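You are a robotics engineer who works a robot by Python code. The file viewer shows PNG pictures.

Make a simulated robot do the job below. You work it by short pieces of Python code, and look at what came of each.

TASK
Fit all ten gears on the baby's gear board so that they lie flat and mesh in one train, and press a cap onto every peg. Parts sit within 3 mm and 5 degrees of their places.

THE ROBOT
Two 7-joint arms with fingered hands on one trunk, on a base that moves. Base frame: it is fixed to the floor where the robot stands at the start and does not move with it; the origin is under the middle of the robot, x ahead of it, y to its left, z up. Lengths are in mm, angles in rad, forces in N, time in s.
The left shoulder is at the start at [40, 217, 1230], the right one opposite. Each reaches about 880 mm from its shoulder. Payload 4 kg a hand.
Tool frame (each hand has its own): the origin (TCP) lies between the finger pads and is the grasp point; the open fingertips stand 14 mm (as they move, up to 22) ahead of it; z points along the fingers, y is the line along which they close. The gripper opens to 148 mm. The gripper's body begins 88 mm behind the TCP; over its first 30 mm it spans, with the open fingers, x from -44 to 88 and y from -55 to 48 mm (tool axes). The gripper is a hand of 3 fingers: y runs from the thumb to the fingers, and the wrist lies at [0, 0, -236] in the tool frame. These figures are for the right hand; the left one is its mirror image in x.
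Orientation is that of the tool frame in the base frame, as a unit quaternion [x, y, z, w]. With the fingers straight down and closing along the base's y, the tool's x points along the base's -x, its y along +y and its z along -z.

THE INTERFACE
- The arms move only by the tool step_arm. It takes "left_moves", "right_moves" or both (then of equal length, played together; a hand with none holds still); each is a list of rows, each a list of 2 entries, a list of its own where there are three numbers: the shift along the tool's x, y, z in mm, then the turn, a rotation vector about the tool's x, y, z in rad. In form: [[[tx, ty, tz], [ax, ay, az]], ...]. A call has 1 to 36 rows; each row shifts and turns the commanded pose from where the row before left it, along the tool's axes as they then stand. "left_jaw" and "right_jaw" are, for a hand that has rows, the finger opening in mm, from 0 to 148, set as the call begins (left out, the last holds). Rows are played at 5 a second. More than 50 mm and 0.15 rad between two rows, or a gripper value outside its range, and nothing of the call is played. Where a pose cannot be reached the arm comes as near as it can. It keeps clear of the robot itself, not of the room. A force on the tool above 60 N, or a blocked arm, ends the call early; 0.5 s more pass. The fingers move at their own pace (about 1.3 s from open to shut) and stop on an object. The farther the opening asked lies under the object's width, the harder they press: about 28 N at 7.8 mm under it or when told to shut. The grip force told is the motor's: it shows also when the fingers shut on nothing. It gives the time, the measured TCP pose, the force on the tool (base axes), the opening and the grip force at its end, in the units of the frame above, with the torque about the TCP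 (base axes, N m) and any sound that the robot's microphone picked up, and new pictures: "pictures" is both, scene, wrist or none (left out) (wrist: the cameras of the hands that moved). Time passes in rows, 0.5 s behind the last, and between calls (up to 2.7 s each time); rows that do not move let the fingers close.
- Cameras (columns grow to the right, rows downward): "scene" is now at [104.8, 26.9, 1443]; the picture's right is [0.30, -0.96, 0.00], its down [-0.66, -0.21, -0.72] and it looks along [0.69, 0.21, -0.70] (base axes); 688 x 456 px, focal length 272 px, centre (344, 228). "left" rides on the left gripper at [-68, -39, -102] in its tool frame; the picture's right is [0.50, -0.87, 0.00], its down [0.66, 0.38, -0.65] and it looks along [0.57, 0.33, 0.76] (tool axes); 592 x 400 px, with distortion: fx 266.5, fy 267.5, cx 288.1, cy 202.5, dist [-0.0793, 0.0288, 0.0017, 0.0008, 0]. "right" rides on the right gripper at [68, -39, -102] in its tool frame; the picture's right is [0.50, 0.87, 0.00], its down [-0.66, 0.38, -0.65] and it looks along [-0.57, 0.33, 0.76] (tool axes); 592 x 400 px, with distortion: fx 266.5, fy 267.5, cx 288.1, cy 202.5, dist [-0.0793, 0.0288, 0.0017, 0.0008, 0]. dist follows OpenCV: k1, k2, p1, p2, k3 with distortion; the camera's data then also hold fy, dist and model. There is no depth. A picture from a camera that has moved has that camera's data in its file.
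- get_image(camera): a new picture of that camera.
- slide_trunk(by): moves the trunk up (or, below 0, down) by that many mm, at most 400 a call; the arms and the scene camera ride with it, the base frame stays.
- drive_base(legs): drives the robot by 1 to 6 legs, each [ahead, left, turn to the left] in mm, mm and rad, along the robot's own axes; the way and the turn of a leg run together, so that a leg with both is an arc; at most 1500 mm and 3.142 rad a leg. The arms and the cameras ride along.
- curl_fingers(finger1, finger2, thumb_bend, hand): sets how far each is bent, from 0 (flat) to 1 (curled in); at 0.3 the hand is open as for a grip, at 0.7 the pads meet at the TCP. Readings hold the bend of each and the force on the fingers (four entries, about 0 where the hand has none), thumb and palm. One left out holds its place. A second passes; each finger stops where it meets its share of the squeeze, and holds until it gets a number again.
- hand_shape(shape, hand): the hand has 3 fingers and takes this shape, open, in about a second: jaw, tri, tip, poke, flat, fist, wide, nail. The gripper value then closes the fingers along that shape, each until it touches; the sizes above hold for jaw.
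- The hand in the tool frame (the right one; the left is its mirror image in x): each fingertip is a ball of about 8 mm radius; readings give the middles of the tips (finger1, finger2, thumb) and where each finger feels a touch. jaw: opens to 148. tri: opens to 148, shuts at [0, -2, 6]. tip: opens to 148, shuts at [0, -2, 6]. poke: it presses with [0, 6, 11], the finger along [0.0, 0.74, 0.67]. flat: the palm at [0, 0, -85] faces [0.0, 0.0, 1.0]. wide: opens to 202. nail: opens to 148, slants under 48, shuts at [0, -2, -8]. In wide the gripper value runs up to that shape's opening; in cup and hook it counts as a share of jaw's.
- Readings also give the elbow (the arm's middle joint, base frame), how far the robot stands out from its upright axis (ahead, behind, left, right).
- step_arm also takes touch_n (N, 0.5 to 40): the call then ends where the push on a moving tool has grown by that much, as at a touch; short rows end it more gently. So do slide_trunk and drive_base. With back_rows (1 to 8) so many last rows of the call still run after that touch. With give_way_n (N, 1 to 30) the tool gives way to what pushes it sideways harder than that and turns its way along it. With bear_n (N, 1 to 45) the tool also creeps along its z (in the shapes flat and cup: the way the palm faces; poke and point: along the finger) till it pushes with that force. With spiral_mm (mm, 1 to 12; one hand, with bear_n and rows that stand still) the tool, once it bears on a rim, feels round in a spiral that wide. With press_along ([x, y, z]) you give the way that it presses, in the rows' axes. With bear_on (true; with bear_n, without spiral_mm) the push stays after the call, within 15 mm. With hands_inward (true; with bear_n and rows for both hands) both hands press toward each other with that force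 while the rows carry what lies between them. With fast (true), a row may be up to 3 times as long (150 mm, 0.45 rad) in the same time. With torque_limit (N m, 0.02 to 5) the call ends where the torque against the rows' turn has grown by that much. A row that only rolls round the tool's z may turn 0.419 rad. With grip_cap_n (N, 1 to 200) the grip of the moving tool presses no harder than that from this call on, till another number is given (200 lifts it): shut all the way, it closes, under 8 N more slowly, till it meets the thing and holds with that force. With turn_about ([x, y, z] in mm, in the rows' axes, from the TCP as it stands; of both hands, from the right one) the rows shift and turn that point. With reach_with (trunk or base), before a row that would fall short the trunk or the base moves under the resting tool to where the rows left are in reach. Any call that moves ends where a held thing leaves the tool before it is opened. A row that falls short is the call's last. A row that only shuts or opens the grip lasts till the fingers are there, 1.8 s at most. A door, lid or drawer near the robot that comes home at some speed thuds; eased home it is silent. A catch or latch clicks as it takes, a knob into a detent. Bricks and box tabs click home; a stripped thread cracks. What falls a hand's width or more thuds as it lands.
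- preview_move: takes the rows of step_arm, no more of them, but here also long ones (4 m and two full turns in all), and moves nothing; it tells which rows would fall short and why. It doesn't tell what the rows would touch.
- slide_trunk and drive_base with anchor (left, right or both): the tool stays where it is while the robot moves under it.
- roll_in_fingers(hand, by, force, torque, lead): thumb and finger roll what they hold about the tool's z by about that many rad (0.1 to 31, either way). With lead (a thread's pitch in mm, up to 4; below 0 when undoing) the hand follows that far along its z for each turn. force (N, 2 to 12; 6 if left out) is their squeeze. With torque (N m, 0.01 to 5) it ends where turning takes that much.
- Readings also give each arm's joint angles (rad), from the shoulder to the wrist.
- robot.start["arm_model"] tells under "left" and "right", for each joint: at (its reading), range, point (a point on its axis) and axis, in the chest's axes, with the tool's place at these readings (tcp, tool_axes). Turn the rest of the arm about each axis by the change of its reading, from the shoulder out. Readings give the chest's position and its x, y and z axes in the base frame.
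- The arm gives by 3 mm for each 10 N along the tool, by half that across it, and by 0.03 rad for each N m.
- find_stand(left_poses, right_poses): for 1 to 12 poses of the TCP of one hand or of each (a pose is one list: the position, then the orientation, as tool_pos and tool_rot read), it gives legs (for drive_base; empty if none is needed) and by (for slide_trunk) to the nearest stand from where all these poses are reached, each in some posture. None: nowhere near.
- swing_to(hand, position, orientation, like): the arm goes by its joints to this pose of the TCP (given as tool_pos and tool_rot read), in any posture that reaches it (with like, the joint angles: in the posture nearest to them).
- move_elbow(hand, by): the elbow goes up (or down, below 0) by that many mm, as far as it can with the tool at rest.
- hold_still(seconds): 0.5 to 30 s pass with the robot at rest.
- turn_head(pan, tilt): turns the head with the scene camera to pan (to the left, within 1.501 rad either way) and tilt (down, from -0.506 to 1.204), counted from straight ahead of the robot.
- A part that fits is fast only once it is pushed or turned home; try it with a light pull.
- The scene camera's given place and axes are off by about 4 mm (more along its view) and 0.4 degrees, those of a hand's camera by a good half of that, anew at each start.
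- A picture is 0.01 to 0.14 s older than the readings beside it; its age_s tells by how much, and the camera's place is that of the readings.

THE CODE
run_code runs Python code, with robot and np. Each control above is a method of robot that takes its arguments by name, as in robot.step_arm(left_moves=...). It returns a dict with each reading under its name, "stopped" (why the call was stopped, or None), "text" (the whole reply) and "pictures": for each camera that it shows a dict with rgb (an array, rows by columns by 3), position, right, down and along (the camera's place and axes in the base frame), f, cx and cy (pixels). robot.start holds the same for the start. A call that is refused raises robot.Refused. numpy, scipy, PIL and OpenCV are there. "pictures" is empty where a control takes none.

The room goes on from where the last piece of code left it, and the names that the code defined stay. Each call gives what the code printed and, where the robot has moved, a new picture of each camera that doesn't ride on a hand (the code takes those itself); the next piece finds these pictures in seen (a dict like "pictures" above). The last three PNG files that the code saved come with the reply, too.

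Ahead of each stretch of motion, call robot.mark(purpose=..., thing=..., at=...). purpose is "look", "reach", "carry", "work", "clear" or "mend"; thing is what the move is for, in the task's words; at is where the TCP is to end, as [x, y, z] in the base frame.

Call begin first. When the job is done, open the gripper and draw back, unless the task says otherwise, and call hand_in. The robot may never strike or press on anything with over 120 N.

Request:
begin()

```text
The code runs in /workdir/runs/start0.
time_s: 0.0
left_tool_pos: [364.9, 374.3, 1164.3]
left_tool_rot: [0.0, 1.0, -0.001, 0.0]
left_contact_force: [0.3, -0.2, 0.2]
left_torque: [-0.01, -0.01, 0.02]
left_opening: 147.8
left_grasp_force: 0.1
left_shape: jaw
left_bend: [0.3, 0.3, 0.3]
left_finger forces: [0.0, 0.0, 0.0, 0.1, 0.0, 0.0]
left_fingertips: [[-70.4, 41.0, 5.7], [70.9, 41.3, 5.6], [0.2, -81.8, 6.2]]
left_joint angles: [-0.19, 2.265, 0.269, 2.037, -1.395, 1.548, -1.484]
left_elbow: [113.8, 492.3, 1459.4]
right_tool_pos: [382.6, 16.5, 1199.9]
right_tool_rot: [0.001, 1.0, 0.0, -0.001]
right_contact_force: [-0.1, -0.5, 1.0]
right_torque: [-0.01, 0.0, -0.01]
right_opening: 147.8
right_grasp_force: 0.1
right_shape: jaw
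right_bend: [0.3, 0.3, 0.3]
right_finger forces: [0.1, 0.0, 0.1, 0.0, 0.0, 0.1]
right_fingertips: [[71.1, 41.3, 6.1], [-70.7, 41.0, 5.1], [0.3, -81.9, 6.9]]
right_joint angles: [1.95, 0.188, -1.347, 1.766, -1.923, 2.208, 2.456]
right_elbow: [375.2, -255.6, 1369.7]
trunk travel left (down, up): [-400.0, 106.0]
robot x, y, heading: [1.9, 2.0, 0.002]
stands out: [466.0, 276.0, 575.0, 312.0]
chest position: [6.2, 1.4, 1229.3]
chest axes: [[1.0, 0.0, -0.0037], [0.0, 1.0, -0.0016], [0.0037, 0.0016, 1.0]]
head pan, tilt: [0.3, 0.764]
at 0 s; pictures: scene
```

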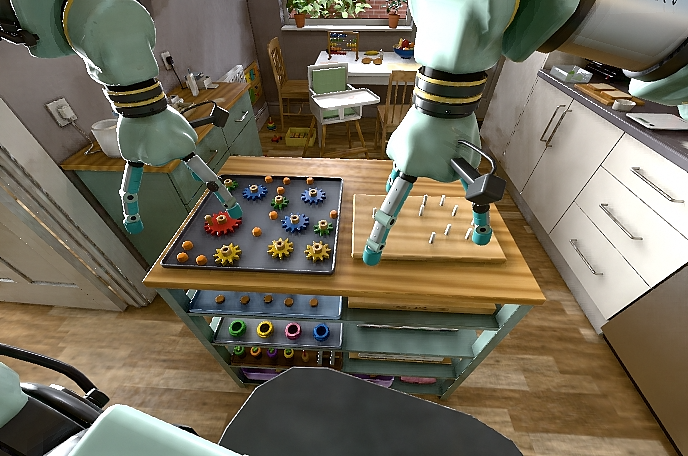

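```python
from PIL import Image
import cv2, json
print(robot.start.keys())
print(robot.start['arm_model'])
def save(p,name,scale=1,box=None):
    im=Image.fromarray(p['rgb'] if isinstance(p,dict) else p)
    if box: im=im.crop(box)
    if scale!=1: im=im.resize((int(im.width*scale),int(im.height*scale)),Image.BICUBIC)
    im.save(name)
S0=robot.get_image(camera='scene')['pictures']['scene']
L0=robot.get_image(camera='left')['pictures']['left']
R0=robot.get_image(camera='right')['pictures']['right']
for p in (S0,L0,R0): print({k:v for k,v in p.items() if k!='rgb'})
save(S0,'s.png',4,(140,140,550,320)); save(L0,'l.png',2); save(R0,'r.png',2)
```

```text
dict_keys(['stopped', 'text', 'time_s', 'left_tool_pos', 'left_tool_rot', 'left_contact_force', 'left_torque', 'left_opening', 'left_grasp_force', 'left_shape', 'left_bend', 'left_finger forces', 'left_fingertips', 'left_joint angles', 'left_elbow', 'right_tool_pos', 'right_tool_rot', 'right_contact_force', 'right_torque', 'right_opening', 'right_grasp_force', 'right_shape', 'right_bend', 'right_finger forces', 'right_fingertips', 'right_joint angles', 'right_elbow', 'trunk travel left (down, up)', 'robot x, y, heading', 'stands out', 'chest position', 'chest axes', 'head pan, tilt', 'pictures', 'arm_model'])
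{'left': {'at': [-0.18989, 2.26614, 0.2693, 2.03628, -1.39417, 1.54758, -1.48336], 'range': [[-1.15192, 2.96706], [-0.40143, 2.56563], [-2.56563, 2.56563], [0.03491, 2.51327], [-2.86234, 2.86234], [-2.86234, 2.86234], [-3.00197, 3.00197]], 'point': [[35.4, 144.4, 1.2], [35.4, 214.6, 1.3], [48.4, 298.6, 70.4], [108.4, 489.5, 232.3], [198.4, 463.7, 226.2], [354.6, 369.9, 176.4], [354.9, 370.1, 121.4]], 'axis': [[0.0, -1.0, -0.0016], [0.9827, 0.0003, -0.1851], [-0.1186, -0.7669, -0.6308], [0.1244, 0.6188, -0.7757], [-0.8271, 0.4965, 0.2634], [0.0725, 0.8615, 0.5026], [-0.0064, -0.0023, 1.0]], 'slides': [False, False, False, False, False, False, False], 'tcp': [356.1, 370.5, -59.3], 'tool_axes': [[-1.0, 0.0, -0.0064], [0.0, 1.0, 0.0023], [0.0064, 0.0023, -1.0]]}, 'right': {'at': [1.94936, 0.18919, -1.34757, 1.76715, -1.923, 2.20767, 2.45498], 'range': [[-1.15192, 2.96706], [-0.40143, 2.56563], [-2.56563, 2.56563], [0.03491, 2.51327], [-2.86234, 2.86234], [-2.86234, 2.86234], [-3.00197, 3.00197]], 'point': [[35.4, -148.4, 0.7], [35.4, -218.5, 0.6], [135.3, -239.2, 40.7], [370.9, -258.6, 142.6], [390.1, -171.8, 172.6], [372.8, 12.5, 210.1], [373.0, 12.7, 155.1]], 'axis': [[0.0, -1.0, -0.0016], [0.373, 0.0015, -0.9278], [0.9113, -0.1886, 0.366], [-0.4023, -0.2189, 0.889], [-0.0919, 0.9758, 0.1987], [-0.6661, 0.552, -0.5016], [0.0051, 0.0035, -1.0]], 'slides': [False, False, False, False, False, False, False], 'tcp': [374.0, 13.3, -25.5], 'tool_axes': [[-1.0, 0.002, -0.0051], [0.002, 1.0, 0.0035], [0.0051, 0.0035, -1.0]]}}
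{'position': array([ 104.8,   26.9, 1443. ]), 'right': array([ 2.951e-01, -9.555e-01,  4.000e-04]), 'down': array([-0.6646, -0.2056, -0.7184]), 'along': array([ 0.6865,  0.2117, -0.6956]), 'f': 272.3, 'cx': 344.0, 'cy': 228.0, 'age_s': 0.022}
{'position': array([ 433.4,  334.9, 1266.8]), 'right': array([-0.5011, -0.8654,  0.0012]), 'down': array([-0.6539,  0.3796,  0.6544]), 'along': array([-0.5668,  0.3271, -0.7561]), 'f': 266.5, 'cx': 288.1, 'cy': 202.5, 'fy': 267.5, 'dist': array([-0.0793,  0.0288,  0.0017,  0.0008,  0.    ]), 'model': 'radial', 'age_s': 0.043}
{'position': array([ 315.5,  -22.3, 1301.1]), 'right': array([-4.967e-01,  8.679e-01,  3.000e-04]), 'down': array([0.6576, 0.3762, 0.6528]), 'along': array([ 0.5664,  0.3245, -0.7576]), 'f': 266.5, 'cx': 288.1, 'cy': 202.5, 'fy': 267.5, 'dist': array([-0.0793,  0.0288,  0.0017,  0.0008,  0.    ]), 'model': 'radial', 'age_s': 0.016}
at 0 s; pictures: s.png, l.png, r.png
```

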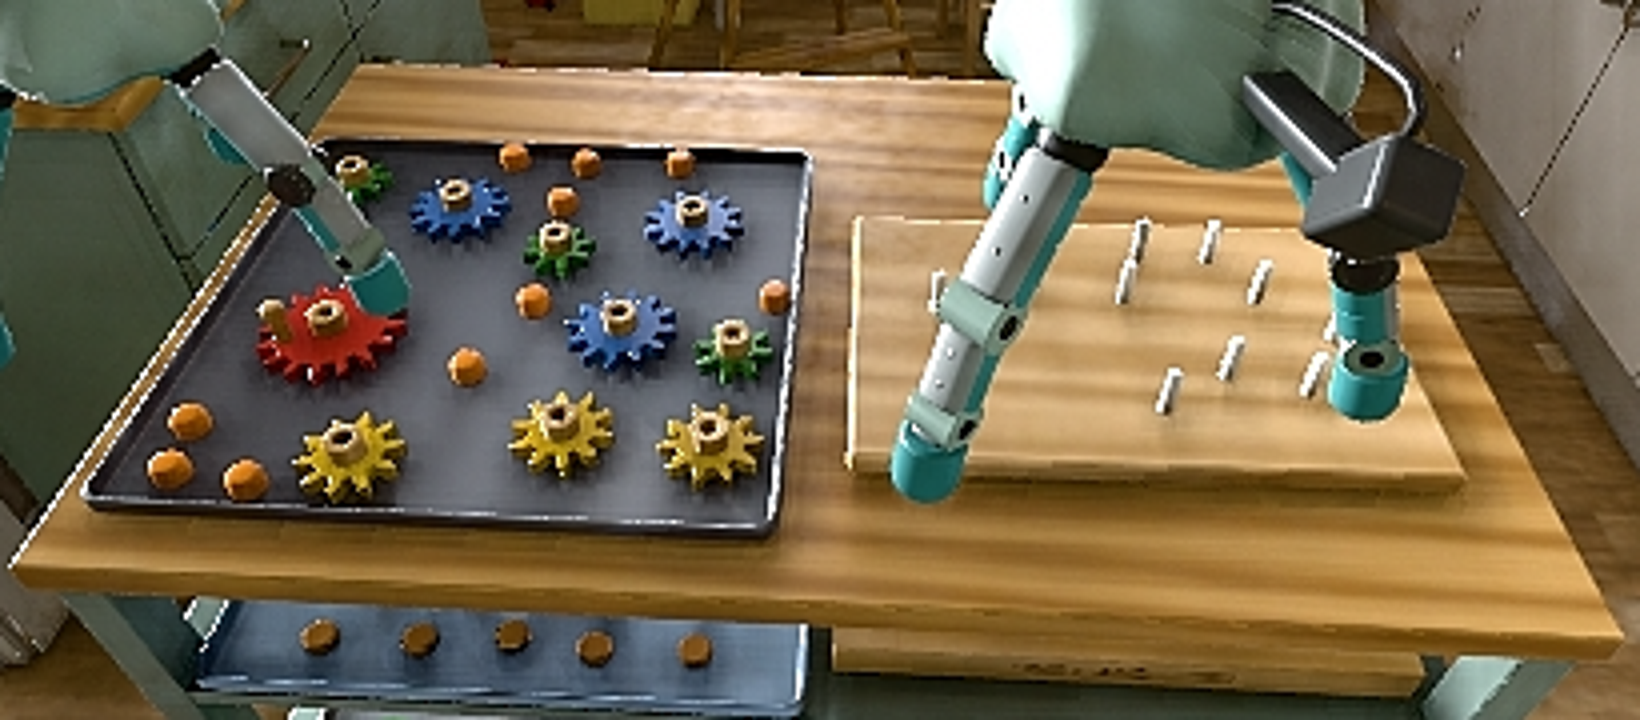

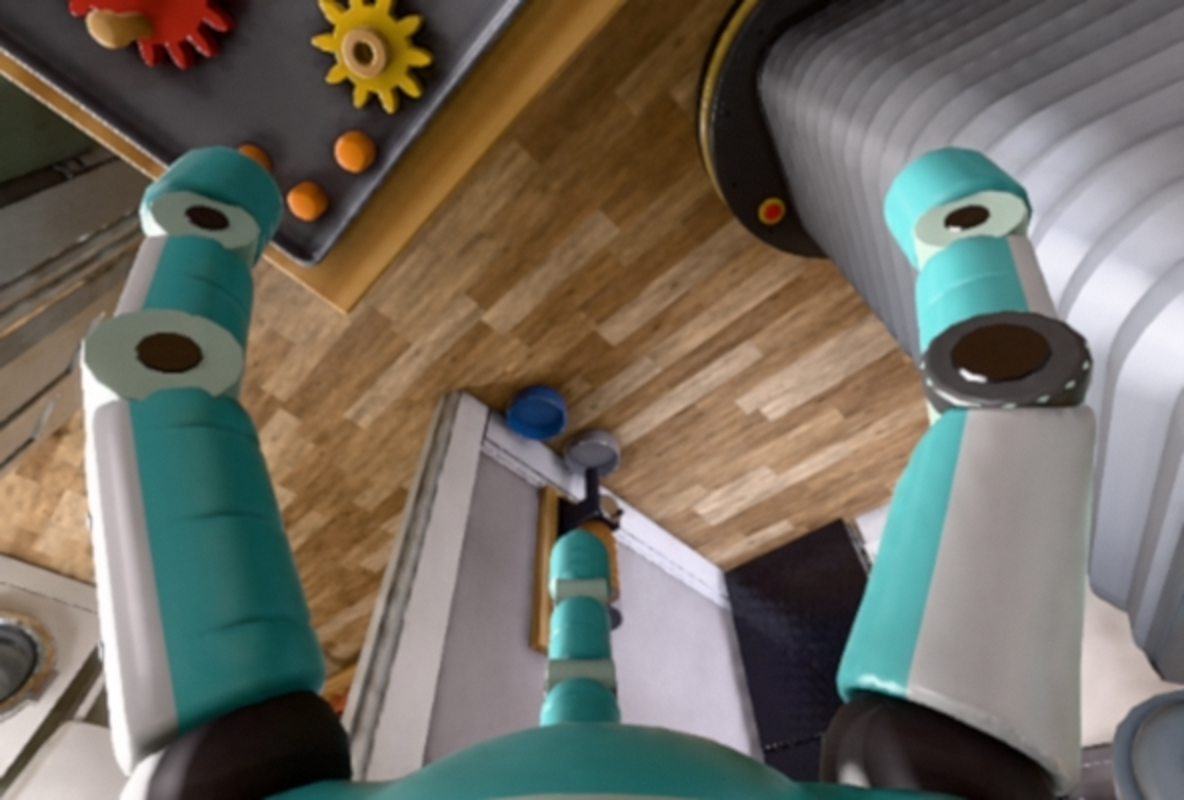

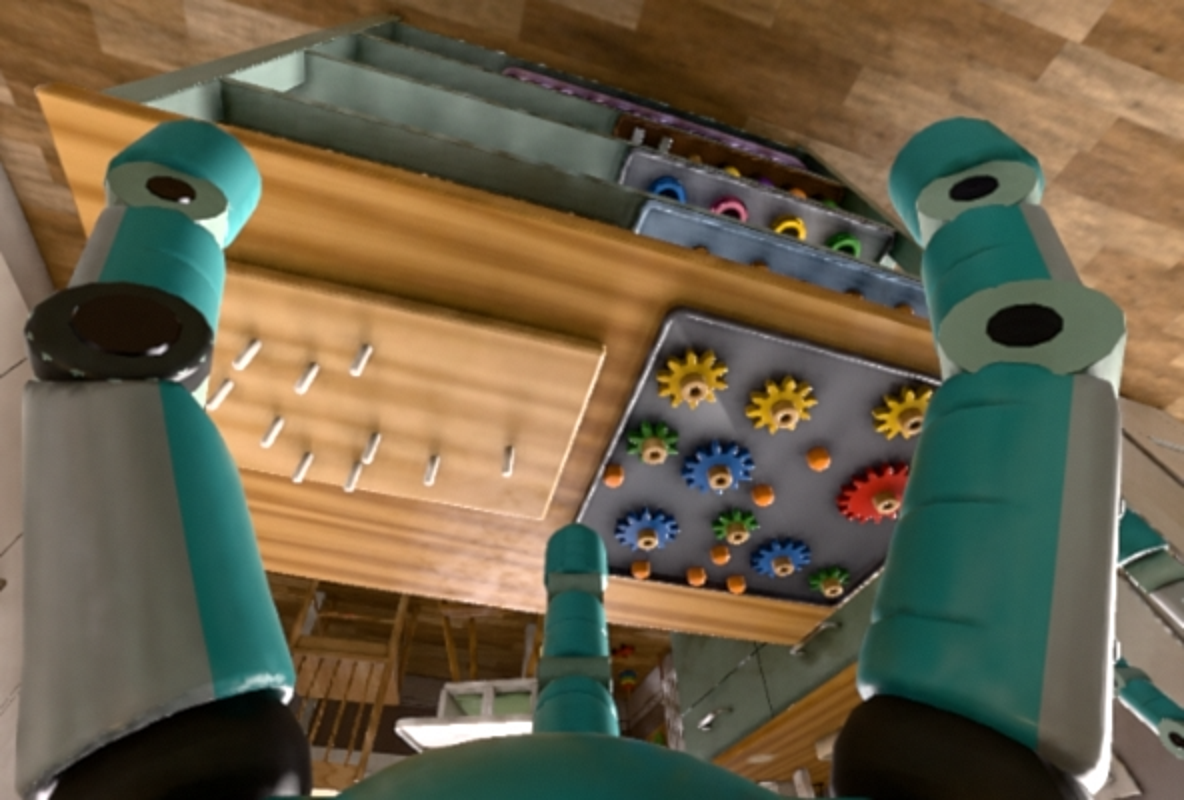

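```python
from PIL import ImageDraw
from scipy.spatial.transform import Rotation as Rot
from scipy.optimize import least_squares
np.set_printoptions(precision=2,suppress=True,linewidth=160)
def camR(p):
    M=np.array([p['right'],p['down'],p['along']],float)
    u,s,vt=np.linalg.svd(M); return u@vt
def Kd(p):
    K=np.array([[p['f'],0,p['cx']],[0,p.get('fy',p['f']),p['cy']],[0,0,1.]])
    d=np.array(p.get('dist',np.zeros(5)),float); return K,d
def proj(p,X):
    X=np.atleast_2d(np.array(X,float)); K,d=Kd(p)
    c=(X-p['position'])@camR(p).T
    x=c[:,0]/c[:,2]; y=c[:,1]/c[:,2]; r2=x*x+y*y
    k=1+d[0]*r2+d[1]*r2*r2+d[4]*r2**3
    xd=x*k+2*d[2]*x*y+d[3]*(r2+2*x*x); yd=y*k+d[2]*(r2+2*y*y)+2*d[3]*x*y
    return np.c_[K[0,0]*xd+K[0,2],K[1,1]*yd+K[1,2]]
def ray(p,uv):
    K,d=Kd(p); uv=np.array(uv,float).reshape(-1,1,2)
    n=cv2.undistortPointsIter(uv,K,d,None,None,(3,50,1e-9)).reshape(-1,2)
    v=np.c_[n,np.ones(len(n))]@camR(p); return v/np.linalg.norm(v,axis=1)[:,None]
def onz(p,uv,z):
    v=ray(p,uv); t=(z-p['position'][2])/v[:,2]; return p['position']+v*t[:,None]
def tri(obs):
    A=np.zeros((3,3));b=np.zeros(3)
    for p,uv in obs:
        v=ray(p,uv)[0]; M=np.eye(3)-np.outer(v,v); A+=M; b+=M@p['position']
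    X=np.linalg.solve(A,b); return X,[np.round(proj(p,X)[0]-uv,1) for p,uv in obs]
def zoom(p,name,box,scale,step=10,pts=None):
    rgb=p['rgb'] if isinstance(p,dict) else p
    im=Image.fromarray(rgb).crop(box); im=im.resize((im.width*scale,im.height*scale),Image.BICUBIC)
    d=ImageDraw.Draw(im)
    for u in range((box[0]//step+1)*step,box[2],step):
        x=(u-box[0]+.5)*scale; d.line([x,0,x,8],fill='cyan'); d.text((x+2,8),str(u),fill='cyan')
    for v in range((box[1]//step+1)*step,box[3],step):
        y=(v-box[1]+.5)*scale; d.line([0,y,8,y],fill='cyan'); d.text((10,y-5),str(v),fill='cyan')
    if pts is not None:
        for u,v in pts:
            x=(u-box[0]+.5)*scale;y=(v-box[1]+.5)*scale; d.line([x-4,y,x+4,y],fill='magenta'); d.line([x,y-4,x,y+4],fill='magenta')
    im.save(name)
zoom(S0,'a.png',(345,185,515,270),9)
zoom(R0,'b.png',(95,125,315,270),7)
zoom(R0,'c.png',(280,145,480,310),7)
```

```text
at 0 s; pictures: a.png, b.png, c.png
```

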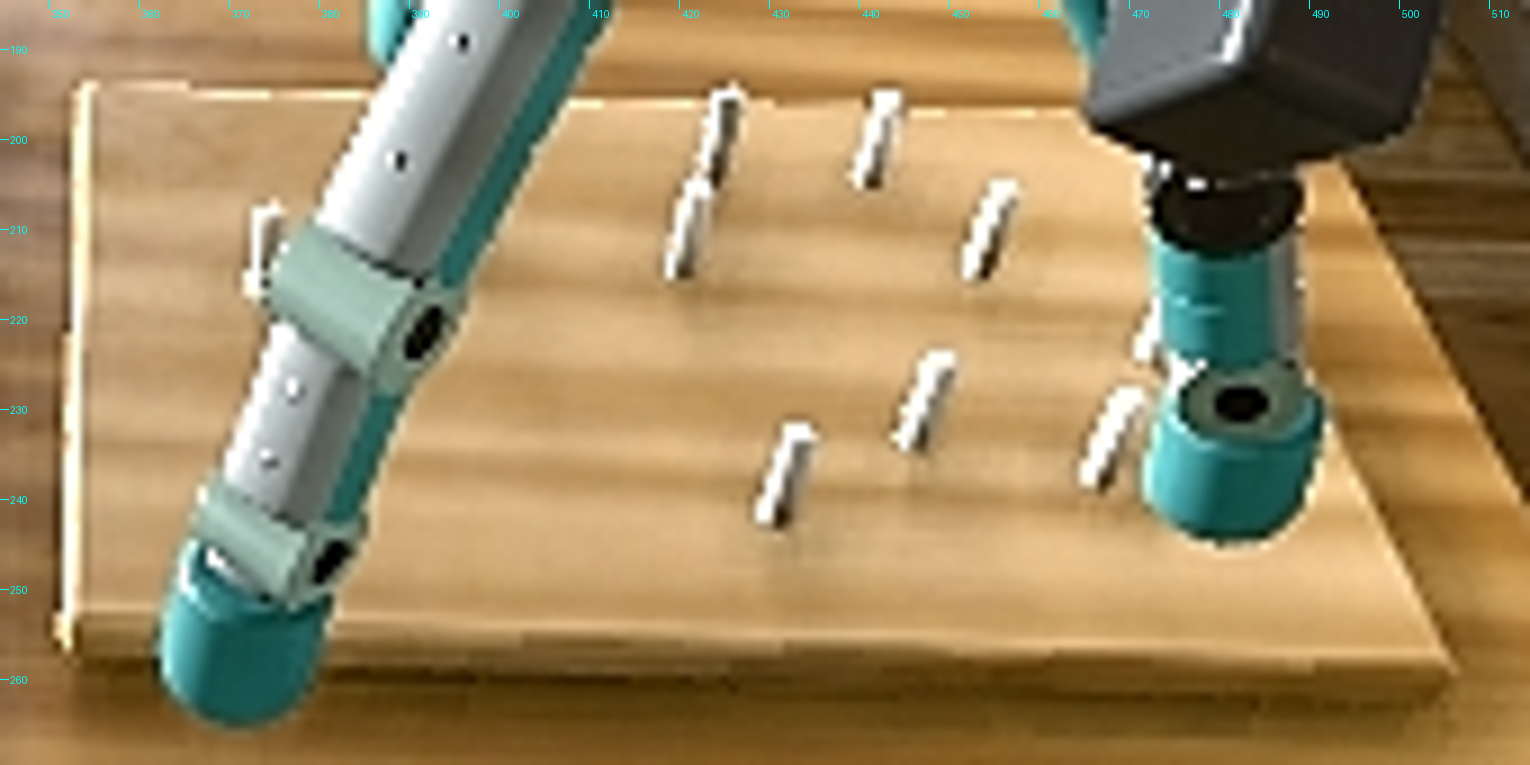

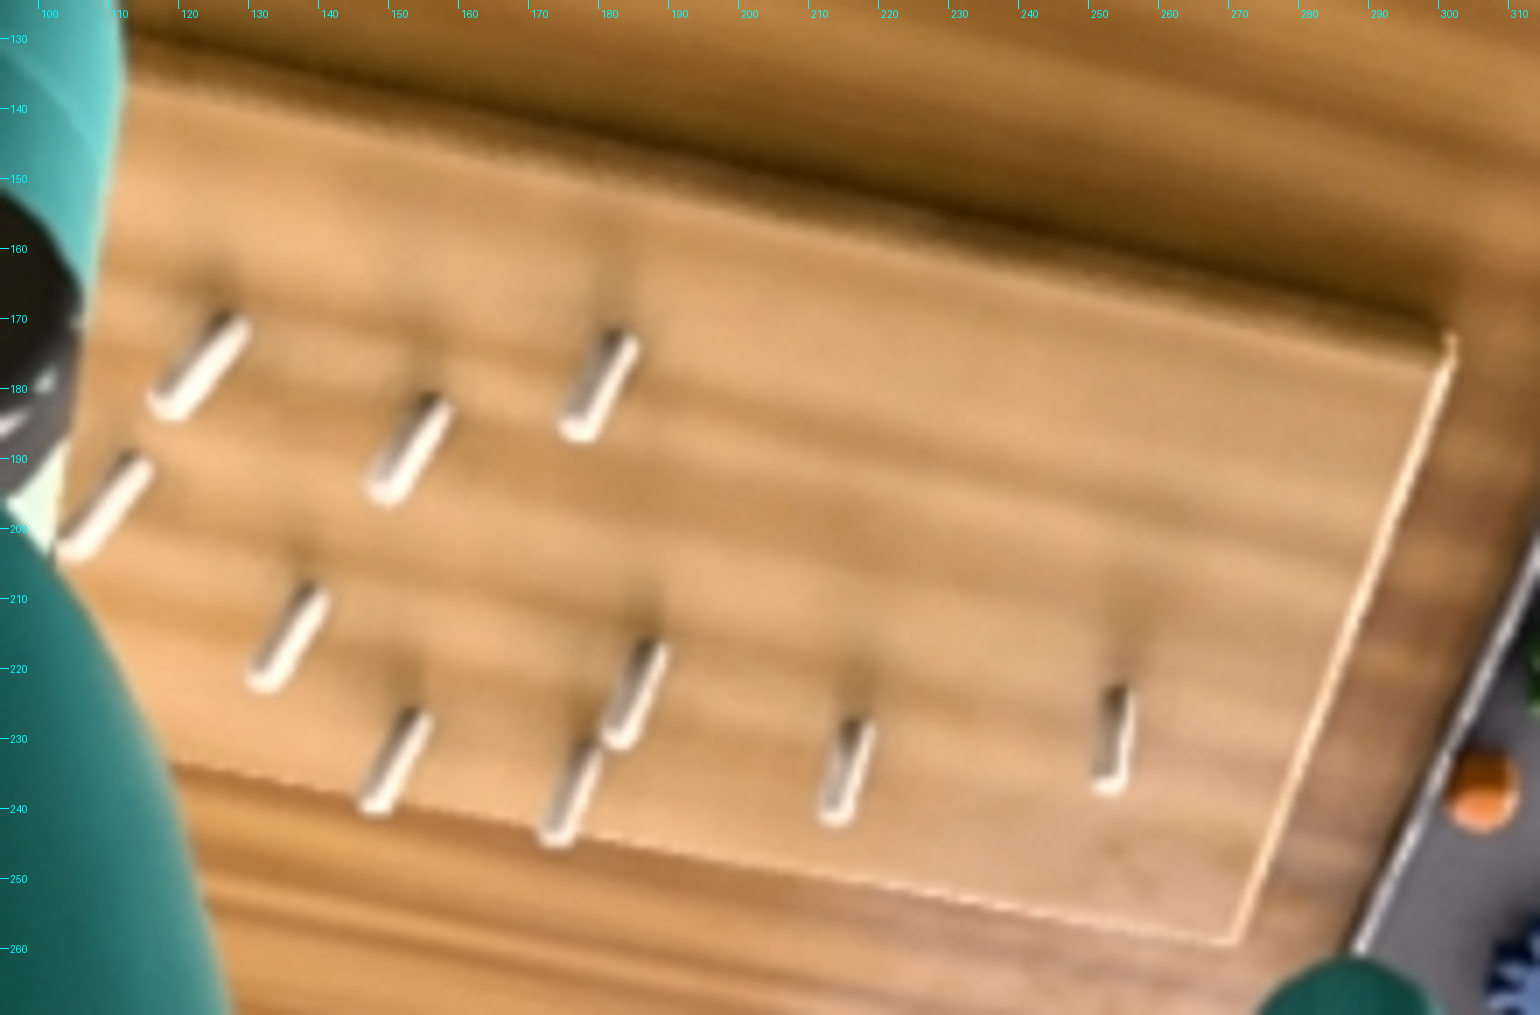

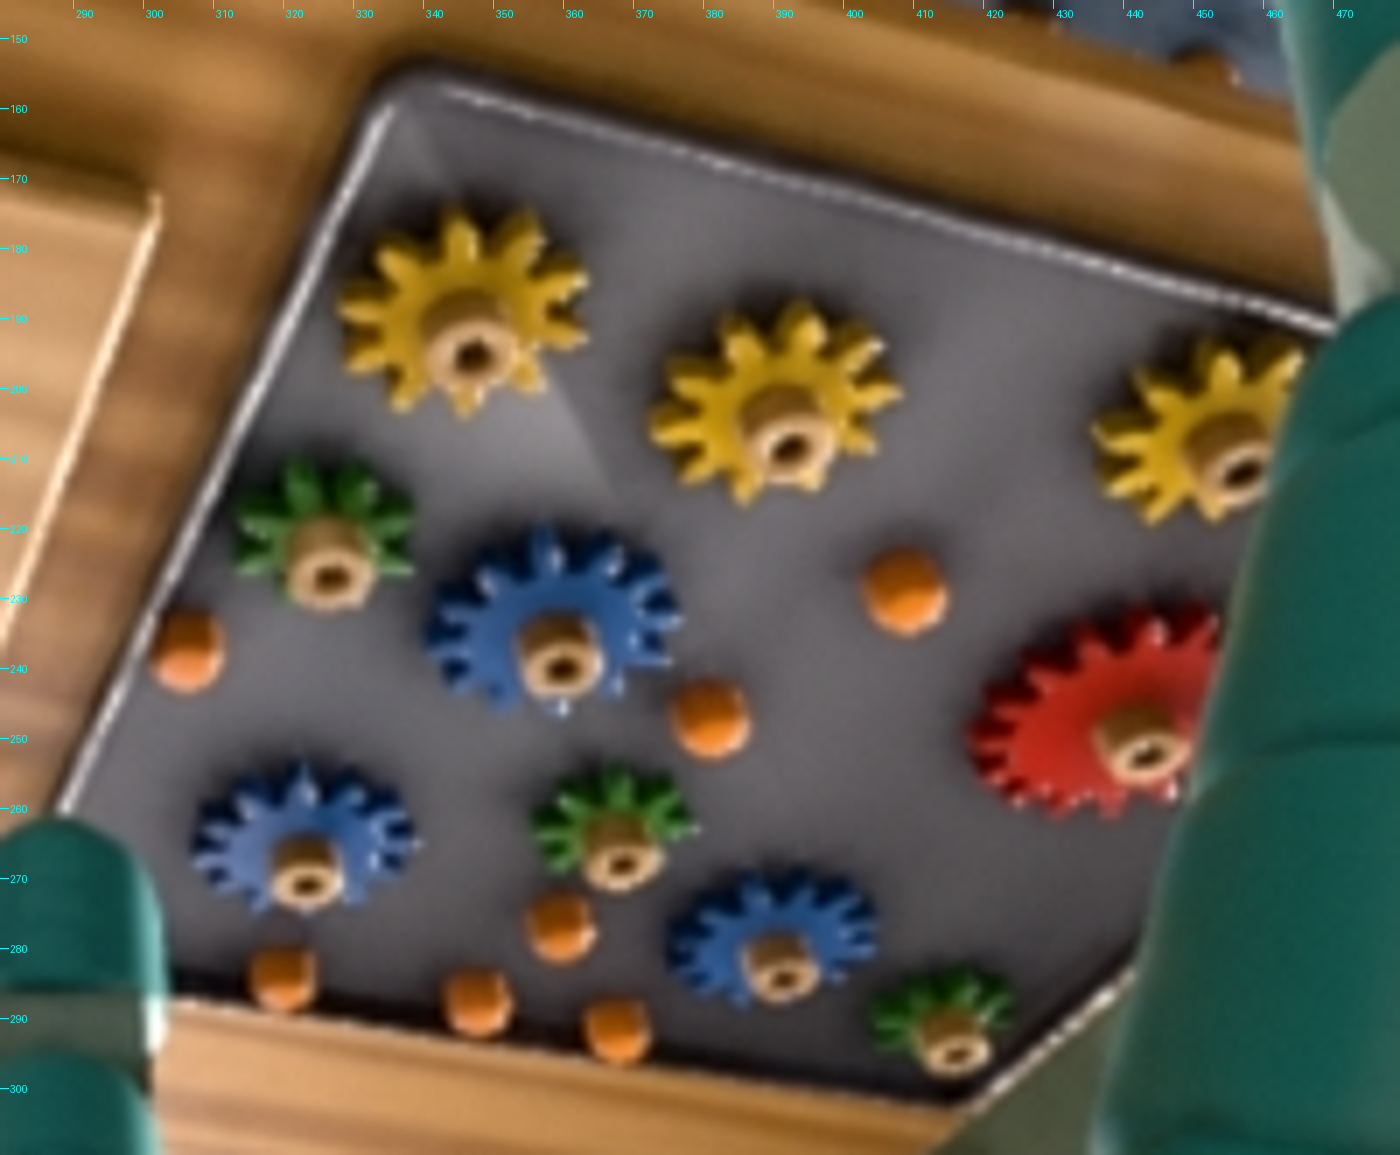

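```python
zoom(S0,'a.png',(155,170,350,280),8)
zoom(L0,'b.png',(0,0,270,160),6)
```

```text
at 0 s; pictures: a.png, b.png
```

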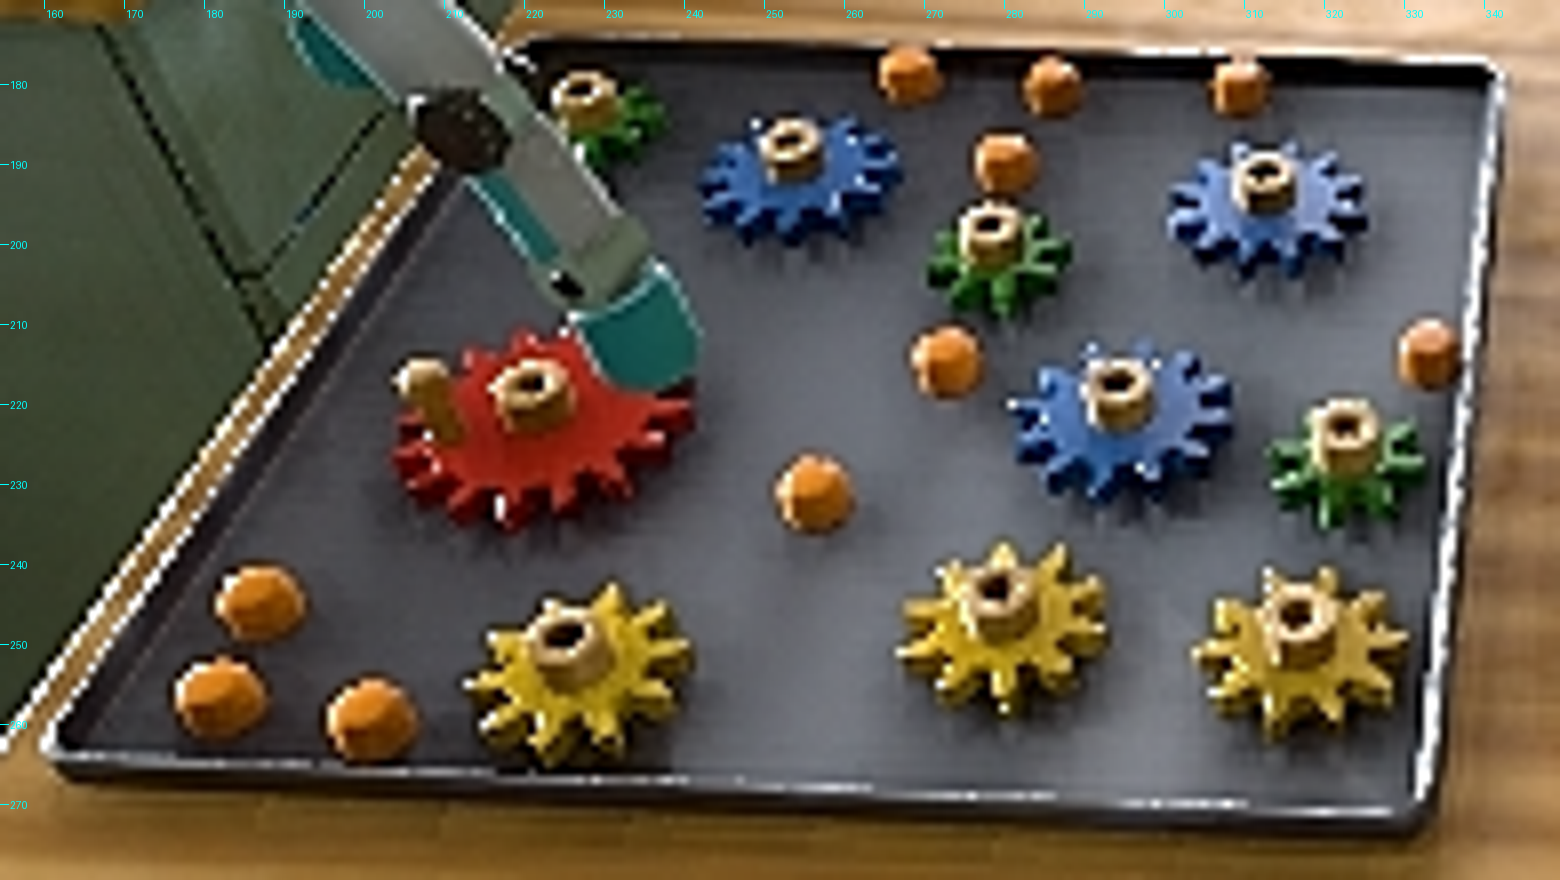

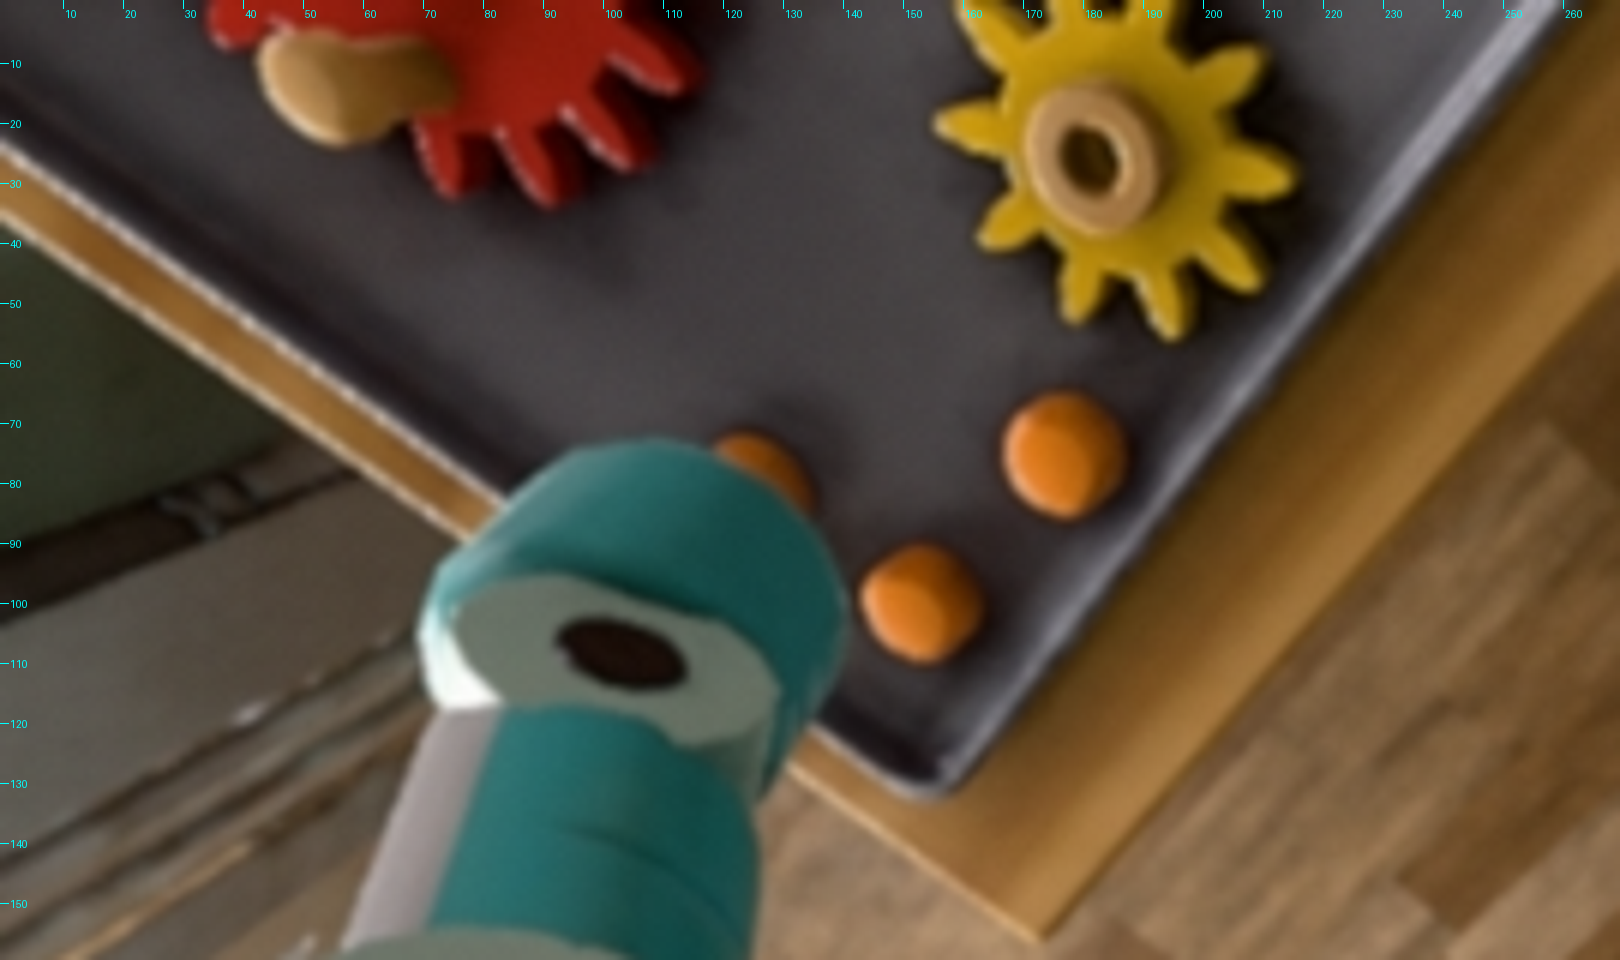

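```python
def Z(box,s): return lambda x,y: np.array([box[0]+x/s-.5,box[1]+y/s-.5])
a=Z((155,170),8); c=Z((280,145),7); l=Z((0,0),6)
H={'Y1':((1297,615),(472,356)),'Y2':((995,591),(790,449)),'Y3':((564,635),(1240,472)),'G1':((1346,427),(330,578)),'B1':((1119,383),(562,668)),'B2':((1264,172),(307,885)),'G2':((989,226),(623,865)),'B3':((790,139),(784,978)),'G3':((582,90),(957,1055)),'R':((530,384),(1146,755))}
for k,(s,r) in H.items():
    print(k,*tri([(S0,a(*s)),(R0,c(*r))]))
print('Y3',*tri([(S0,a(564,635)),(R0,c(1240,472)),(L0,l(1090,160))]))
print('Y3',*tri([(R0,c(1240,472)),(L0,l(1090,160))]))
print('Y3',*tri([(S0,a(564,635)),(L0,l(1090,160))]))
print('cap',*tri([(S0,a(371,720)),(L0,l(1065,456))]))
print('cap',*tri([(S0,a(220,697)),(L0,l(922,603))]))
a2=Z((345,185),9); b=Z((95,125),7)
PT={'a':((798,433),(579,428)),'b':((938,362),(386,491)),'c':((1130,396),(169,407)),'e':((1003,190),(264,680)),'f':((886,99),(376,802)),'g':((727,97),(556,836)),'h':((699,187),(620,737)),'j':((268,211),(1109,784))}
PB={'a':((772,518),(622,342)),'b':((909,441),(436,406)),'c':((1096,480),(233,325)),'e':((976,271),(314,596)),'f':((868,179),(416,718)),'h':((680,269),(653,650)),'j':((258,290),(1121,695))}
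for k,(s,r) in PT.items(): print('top',k,*tri([(S0,a2(*s)),(R0,b(*r))]))
for k,(s,r) in PB.items(): print('base',k,*tri([(S0,a2(*s)),(R0,b(*r))]))
```

```text
Y1 [537.68 234.03 913.01] [array([0.4, 1. ]), array([0.3, 1.4])]
Y2 [518.78 333.6  912.96] [array([0.2, 0.8]), array([0.2, 1.1])]
Y3 [458.14 455.52 915.  ] [array([0.3, 1. ]), array([0.2, 1.4])]
G1 [629.27 251.59 910.41] [array([0.2, 0.9]), array([0.1, 1.2])]
B1 [624.69 337.78 912.51] [array([0.2, 0.9]), array([0.1, 1.2])]
B2 [768.32 339.96 905.47] [array([0. , 0.8]), array([-0.1,  1. ])]
G2 [698.22 428.42 909.46] [array([0.1, 0.7]), array([-0. ,  0.9])]
B3 [723.42 532.02 911.28] [array([0., 1.]), array([-0.1,  1.2])]
G3 [729.22 635.39 911.92] [array([0. , 0.7]), array([-0. ,  0.8])]
R [560.33 541.23 913.28] [array([0.1, 0.9]), array([0.1, 1.1])]
Y3 [460.85 460.66 910.34] [array([-0.3,  1. ]), array([-0.4,  1.5]), array([ 0.7, -0. ])]
Y3 [460.55 463.55 905.2 ] [array([-0.6,  0.3]), array([0.4, 1.1])]
Y3 [461.28 459.48 914.22] [array([-0.2,  0. ]), array([ 0.1, -0.5])]
cap [423.18 510.73 897.22] [array([-0.1, -0. ]), array([ 0.1, -0.2])]
cap [416.82 563.64 897.28] [array([-0., -0.]), array([ 0. , -0.1])]
top a [634.35 -48.01 955.7 ] [array([1.1, 0.8]), array([1.4, 1.5])]
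top b [670.84 -83.81 960.96] [array([1.3, 0.5]), array([1.8, 1.1])]
top c [ 625.79 -121.45 1002.2 ] [array([ 1. , -0.1]), array([1.7, 0.2])]
top e [708.45 -91.66 996.47] [array([1.4, 0.6]), array([1.9, 1.3])]
top f [906.71 -77.2  878.88] [array([0.4, 1.1]), array([0.2, 1.6])]
top g [872.77 -17.92 892.24] [array([0.1, 0.8]), array([-0.1,  1.2])]
top h [769.42 -11.5  928.4 ] [array([0.4, 1.1]), array([0.3, 1.6])]
top j [713.92 121.6  929.67] [array([0.2, 1.1]), array([0.1, 1.5])]
base a [630.67 -47.96 924.73] [array([1.1, 0.7]), array([1.4, 1.3])]
base b [659.11 -81.88 939.57] [array([1.3, 0.5]), array([1.9, 1.2])]
base c [ 641.84 -126.89  956.24] [array([0.9, 0. ]), array([1.4, 0.3])]
base e [721.82 -94.71 955.59] [array([1.2, 0.5]), array([1.7, 1. ])]
base f [816.04 -68.58 909.42] [array([0.7, 1. ]), array([0.7, 1.6])]
base h [752.76 -11.78 906.74] [array([0.6, 1. ]), array([0.6, 1.6])]
base j [709.85 120.89 897.84] [array([0.4, 1.3]), array([0.3, 1.9])]
at 0 s; pictures: none, as the robot has not moved
```

```python
top={'a':(579,428),'b':(386,491),'c':(169,407),'d':(73,549),'e':(264,680),'f':(376,802),'g':(556,836),'h':(620,737),'i':(835,815),'j':(1109,784)}
base={'a':(622,342),'b':(436,406),'c':(233,325),'d':(138,466),'e':(314,596),'f':(416,718),'g':(591,748),'h':(653,650),'i':(859,727),'j':(1121,695)}
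P={}
for k in top:
    P[k]=onz(R0,b(*top[k]),935)[0]
    print(k,P[k],onz(R0,b(*base[k]),903)[0], onz(S0,a2(*PT[k][0]),935)[0] if k in PT else '')
ks=list(P)
for i in range(10):
    print(ks[i],[(ks[j],round(np.linalg.norm(P[ks[i]]-P[ks[j]]),1)) for j in range(10) if j!=i and np.linalg.norm(P[ks[i]]-P[ks[j]])<100])
def ortho(p,ctr,z,half,res=6):
    # up = +x, left = +y
    n=int(2*half*res); g=(np.arange(n)-n/2+.5)/res
    X=ctr[0]-g[:,None]+0*g[None,:]; Y=ctr[1]-g[None,:]+0*g[:,None]
    uv=proj(p,np.c_[X.ravel(),Y.ravel(),np.full(n*n,z)]).astype(np.float32).reshape(n,n,2)
    return cv2.remap(p['rgb'],uv[...,0],uv[...,1],cv2.INTER_CUBIC)
def grid(im,ctr,half,res,step=10):
    im=Image.fromarray(im); d=ImageDraw.Draw(im); n=im.width
    for x in range(int(np.ceil((ctr[0]-half)/step))*step,int(ctr[0]+half)+1,step):
        v=n/2-(x-ctr[0])*res; d.line([0,v,8,v],fill='cyan'); d.text((10,v-5),str(x),fill='cyan')
    for y in range(int(np.ceil((ctr[1]-half)/step))*step,int(ctr[1]+half)+1,step):
        u=n/2-(y-ctr[1])*res; d.line([u,0,u,8],fill='cyan'); d.text((u-8,10),str(y),fill='cyan')
    return im
grid(ortho(R0,(620,420),897,250,2.4),(620,420),250,2.4,20).save('a.png')
grid(ortho(S0,(620,420),897,250,2.4),(620,420),250,2.4,20).save('b.png')
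grid(ortho(R0,(700,-10),903,250,2.4),(700,-10),250,2.4,20).save('c.png')
```

```text
a [651.52 -52.62 935.  ] [647.22 -52.61 903.  ] [658.89 -48.22 935.  ]
b [696.89 -91.89 935.  ] [692.87 -91.69 903.  ] [702.41 -86.46 935.  ]
c [ 696.67 -146.47  935.  ] [ 692.82 -145.48  903.  ] [ 704.03 -141.5   935.  ]
d [ 760.52 -163.99  935.  ] [ 756.39 -162.61  903.  ] 
e [ 786.   -109.71  935.  ] [ 782.37 -109.35  903.  ] [ 793.25 -104.16  935.  ]
f [823.2  -71.28 935.  ] [819.97 -71.73 903.  ] [832.17 -65.53 935.  ]
g [810.53 -19.19 935.  ] [805.28 -19.52 903.  ] [817.32 -13.78 935.  ]
h [756.98 -13.51 935.  ] [752.93 -14.08 903.  ] [765.54  -9.4  935.  ]
i [757.68  52.17 935.  ] [753.2   51.46 903.  ] 
j [704.07 117.48 935.  ] [699.87 116.08 903.  ] [712.06 122.24 935.  ]
a [('b', np.float64(60.0))]
b [('a', np.float64(60.0)), ('c', np.float64(54.6)), ('d', np.float64(96.2)), ('e', np.float64(90.9)), ('h', np.float64(98.8))]
c [('b', np.float64(54.6)), ('d', np.float64(66.2)), ('e', np.float64(96.6))]
d [('b', np.float64(96.2)), ('c', np.float64(66.2)), ('e', np.float64(60.0))]
e [('b', np.float64(90.9)), ('c', np.float64(96.6)), ('d', np.float64(60.0)), ('f', np.float64(53.5)), ('g', np.float64(93.8))]
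f [('e', np.float64(53.5)), ('g', np.float64(53.6)), ('h', np.float64(87.9))]
g [('e', np.float64(93.8)), ('f', np.float64(53.6)), ('h', np.float64(53.9)), ('i', np.float64(88.8))]
h [('b', np.float64(98.8)), ('f', np.float64(87.9)), ('g', np.float64(53.9)), ('i', np.float64(65.7))]
i [('g', np.float64(88.8)), ('h', np.float64(65.7)), ('j', np.float64(84.5))]
j [('i', np.float64(84.5))]
at 0 s; pictures: a.png, b.png, c.png
```

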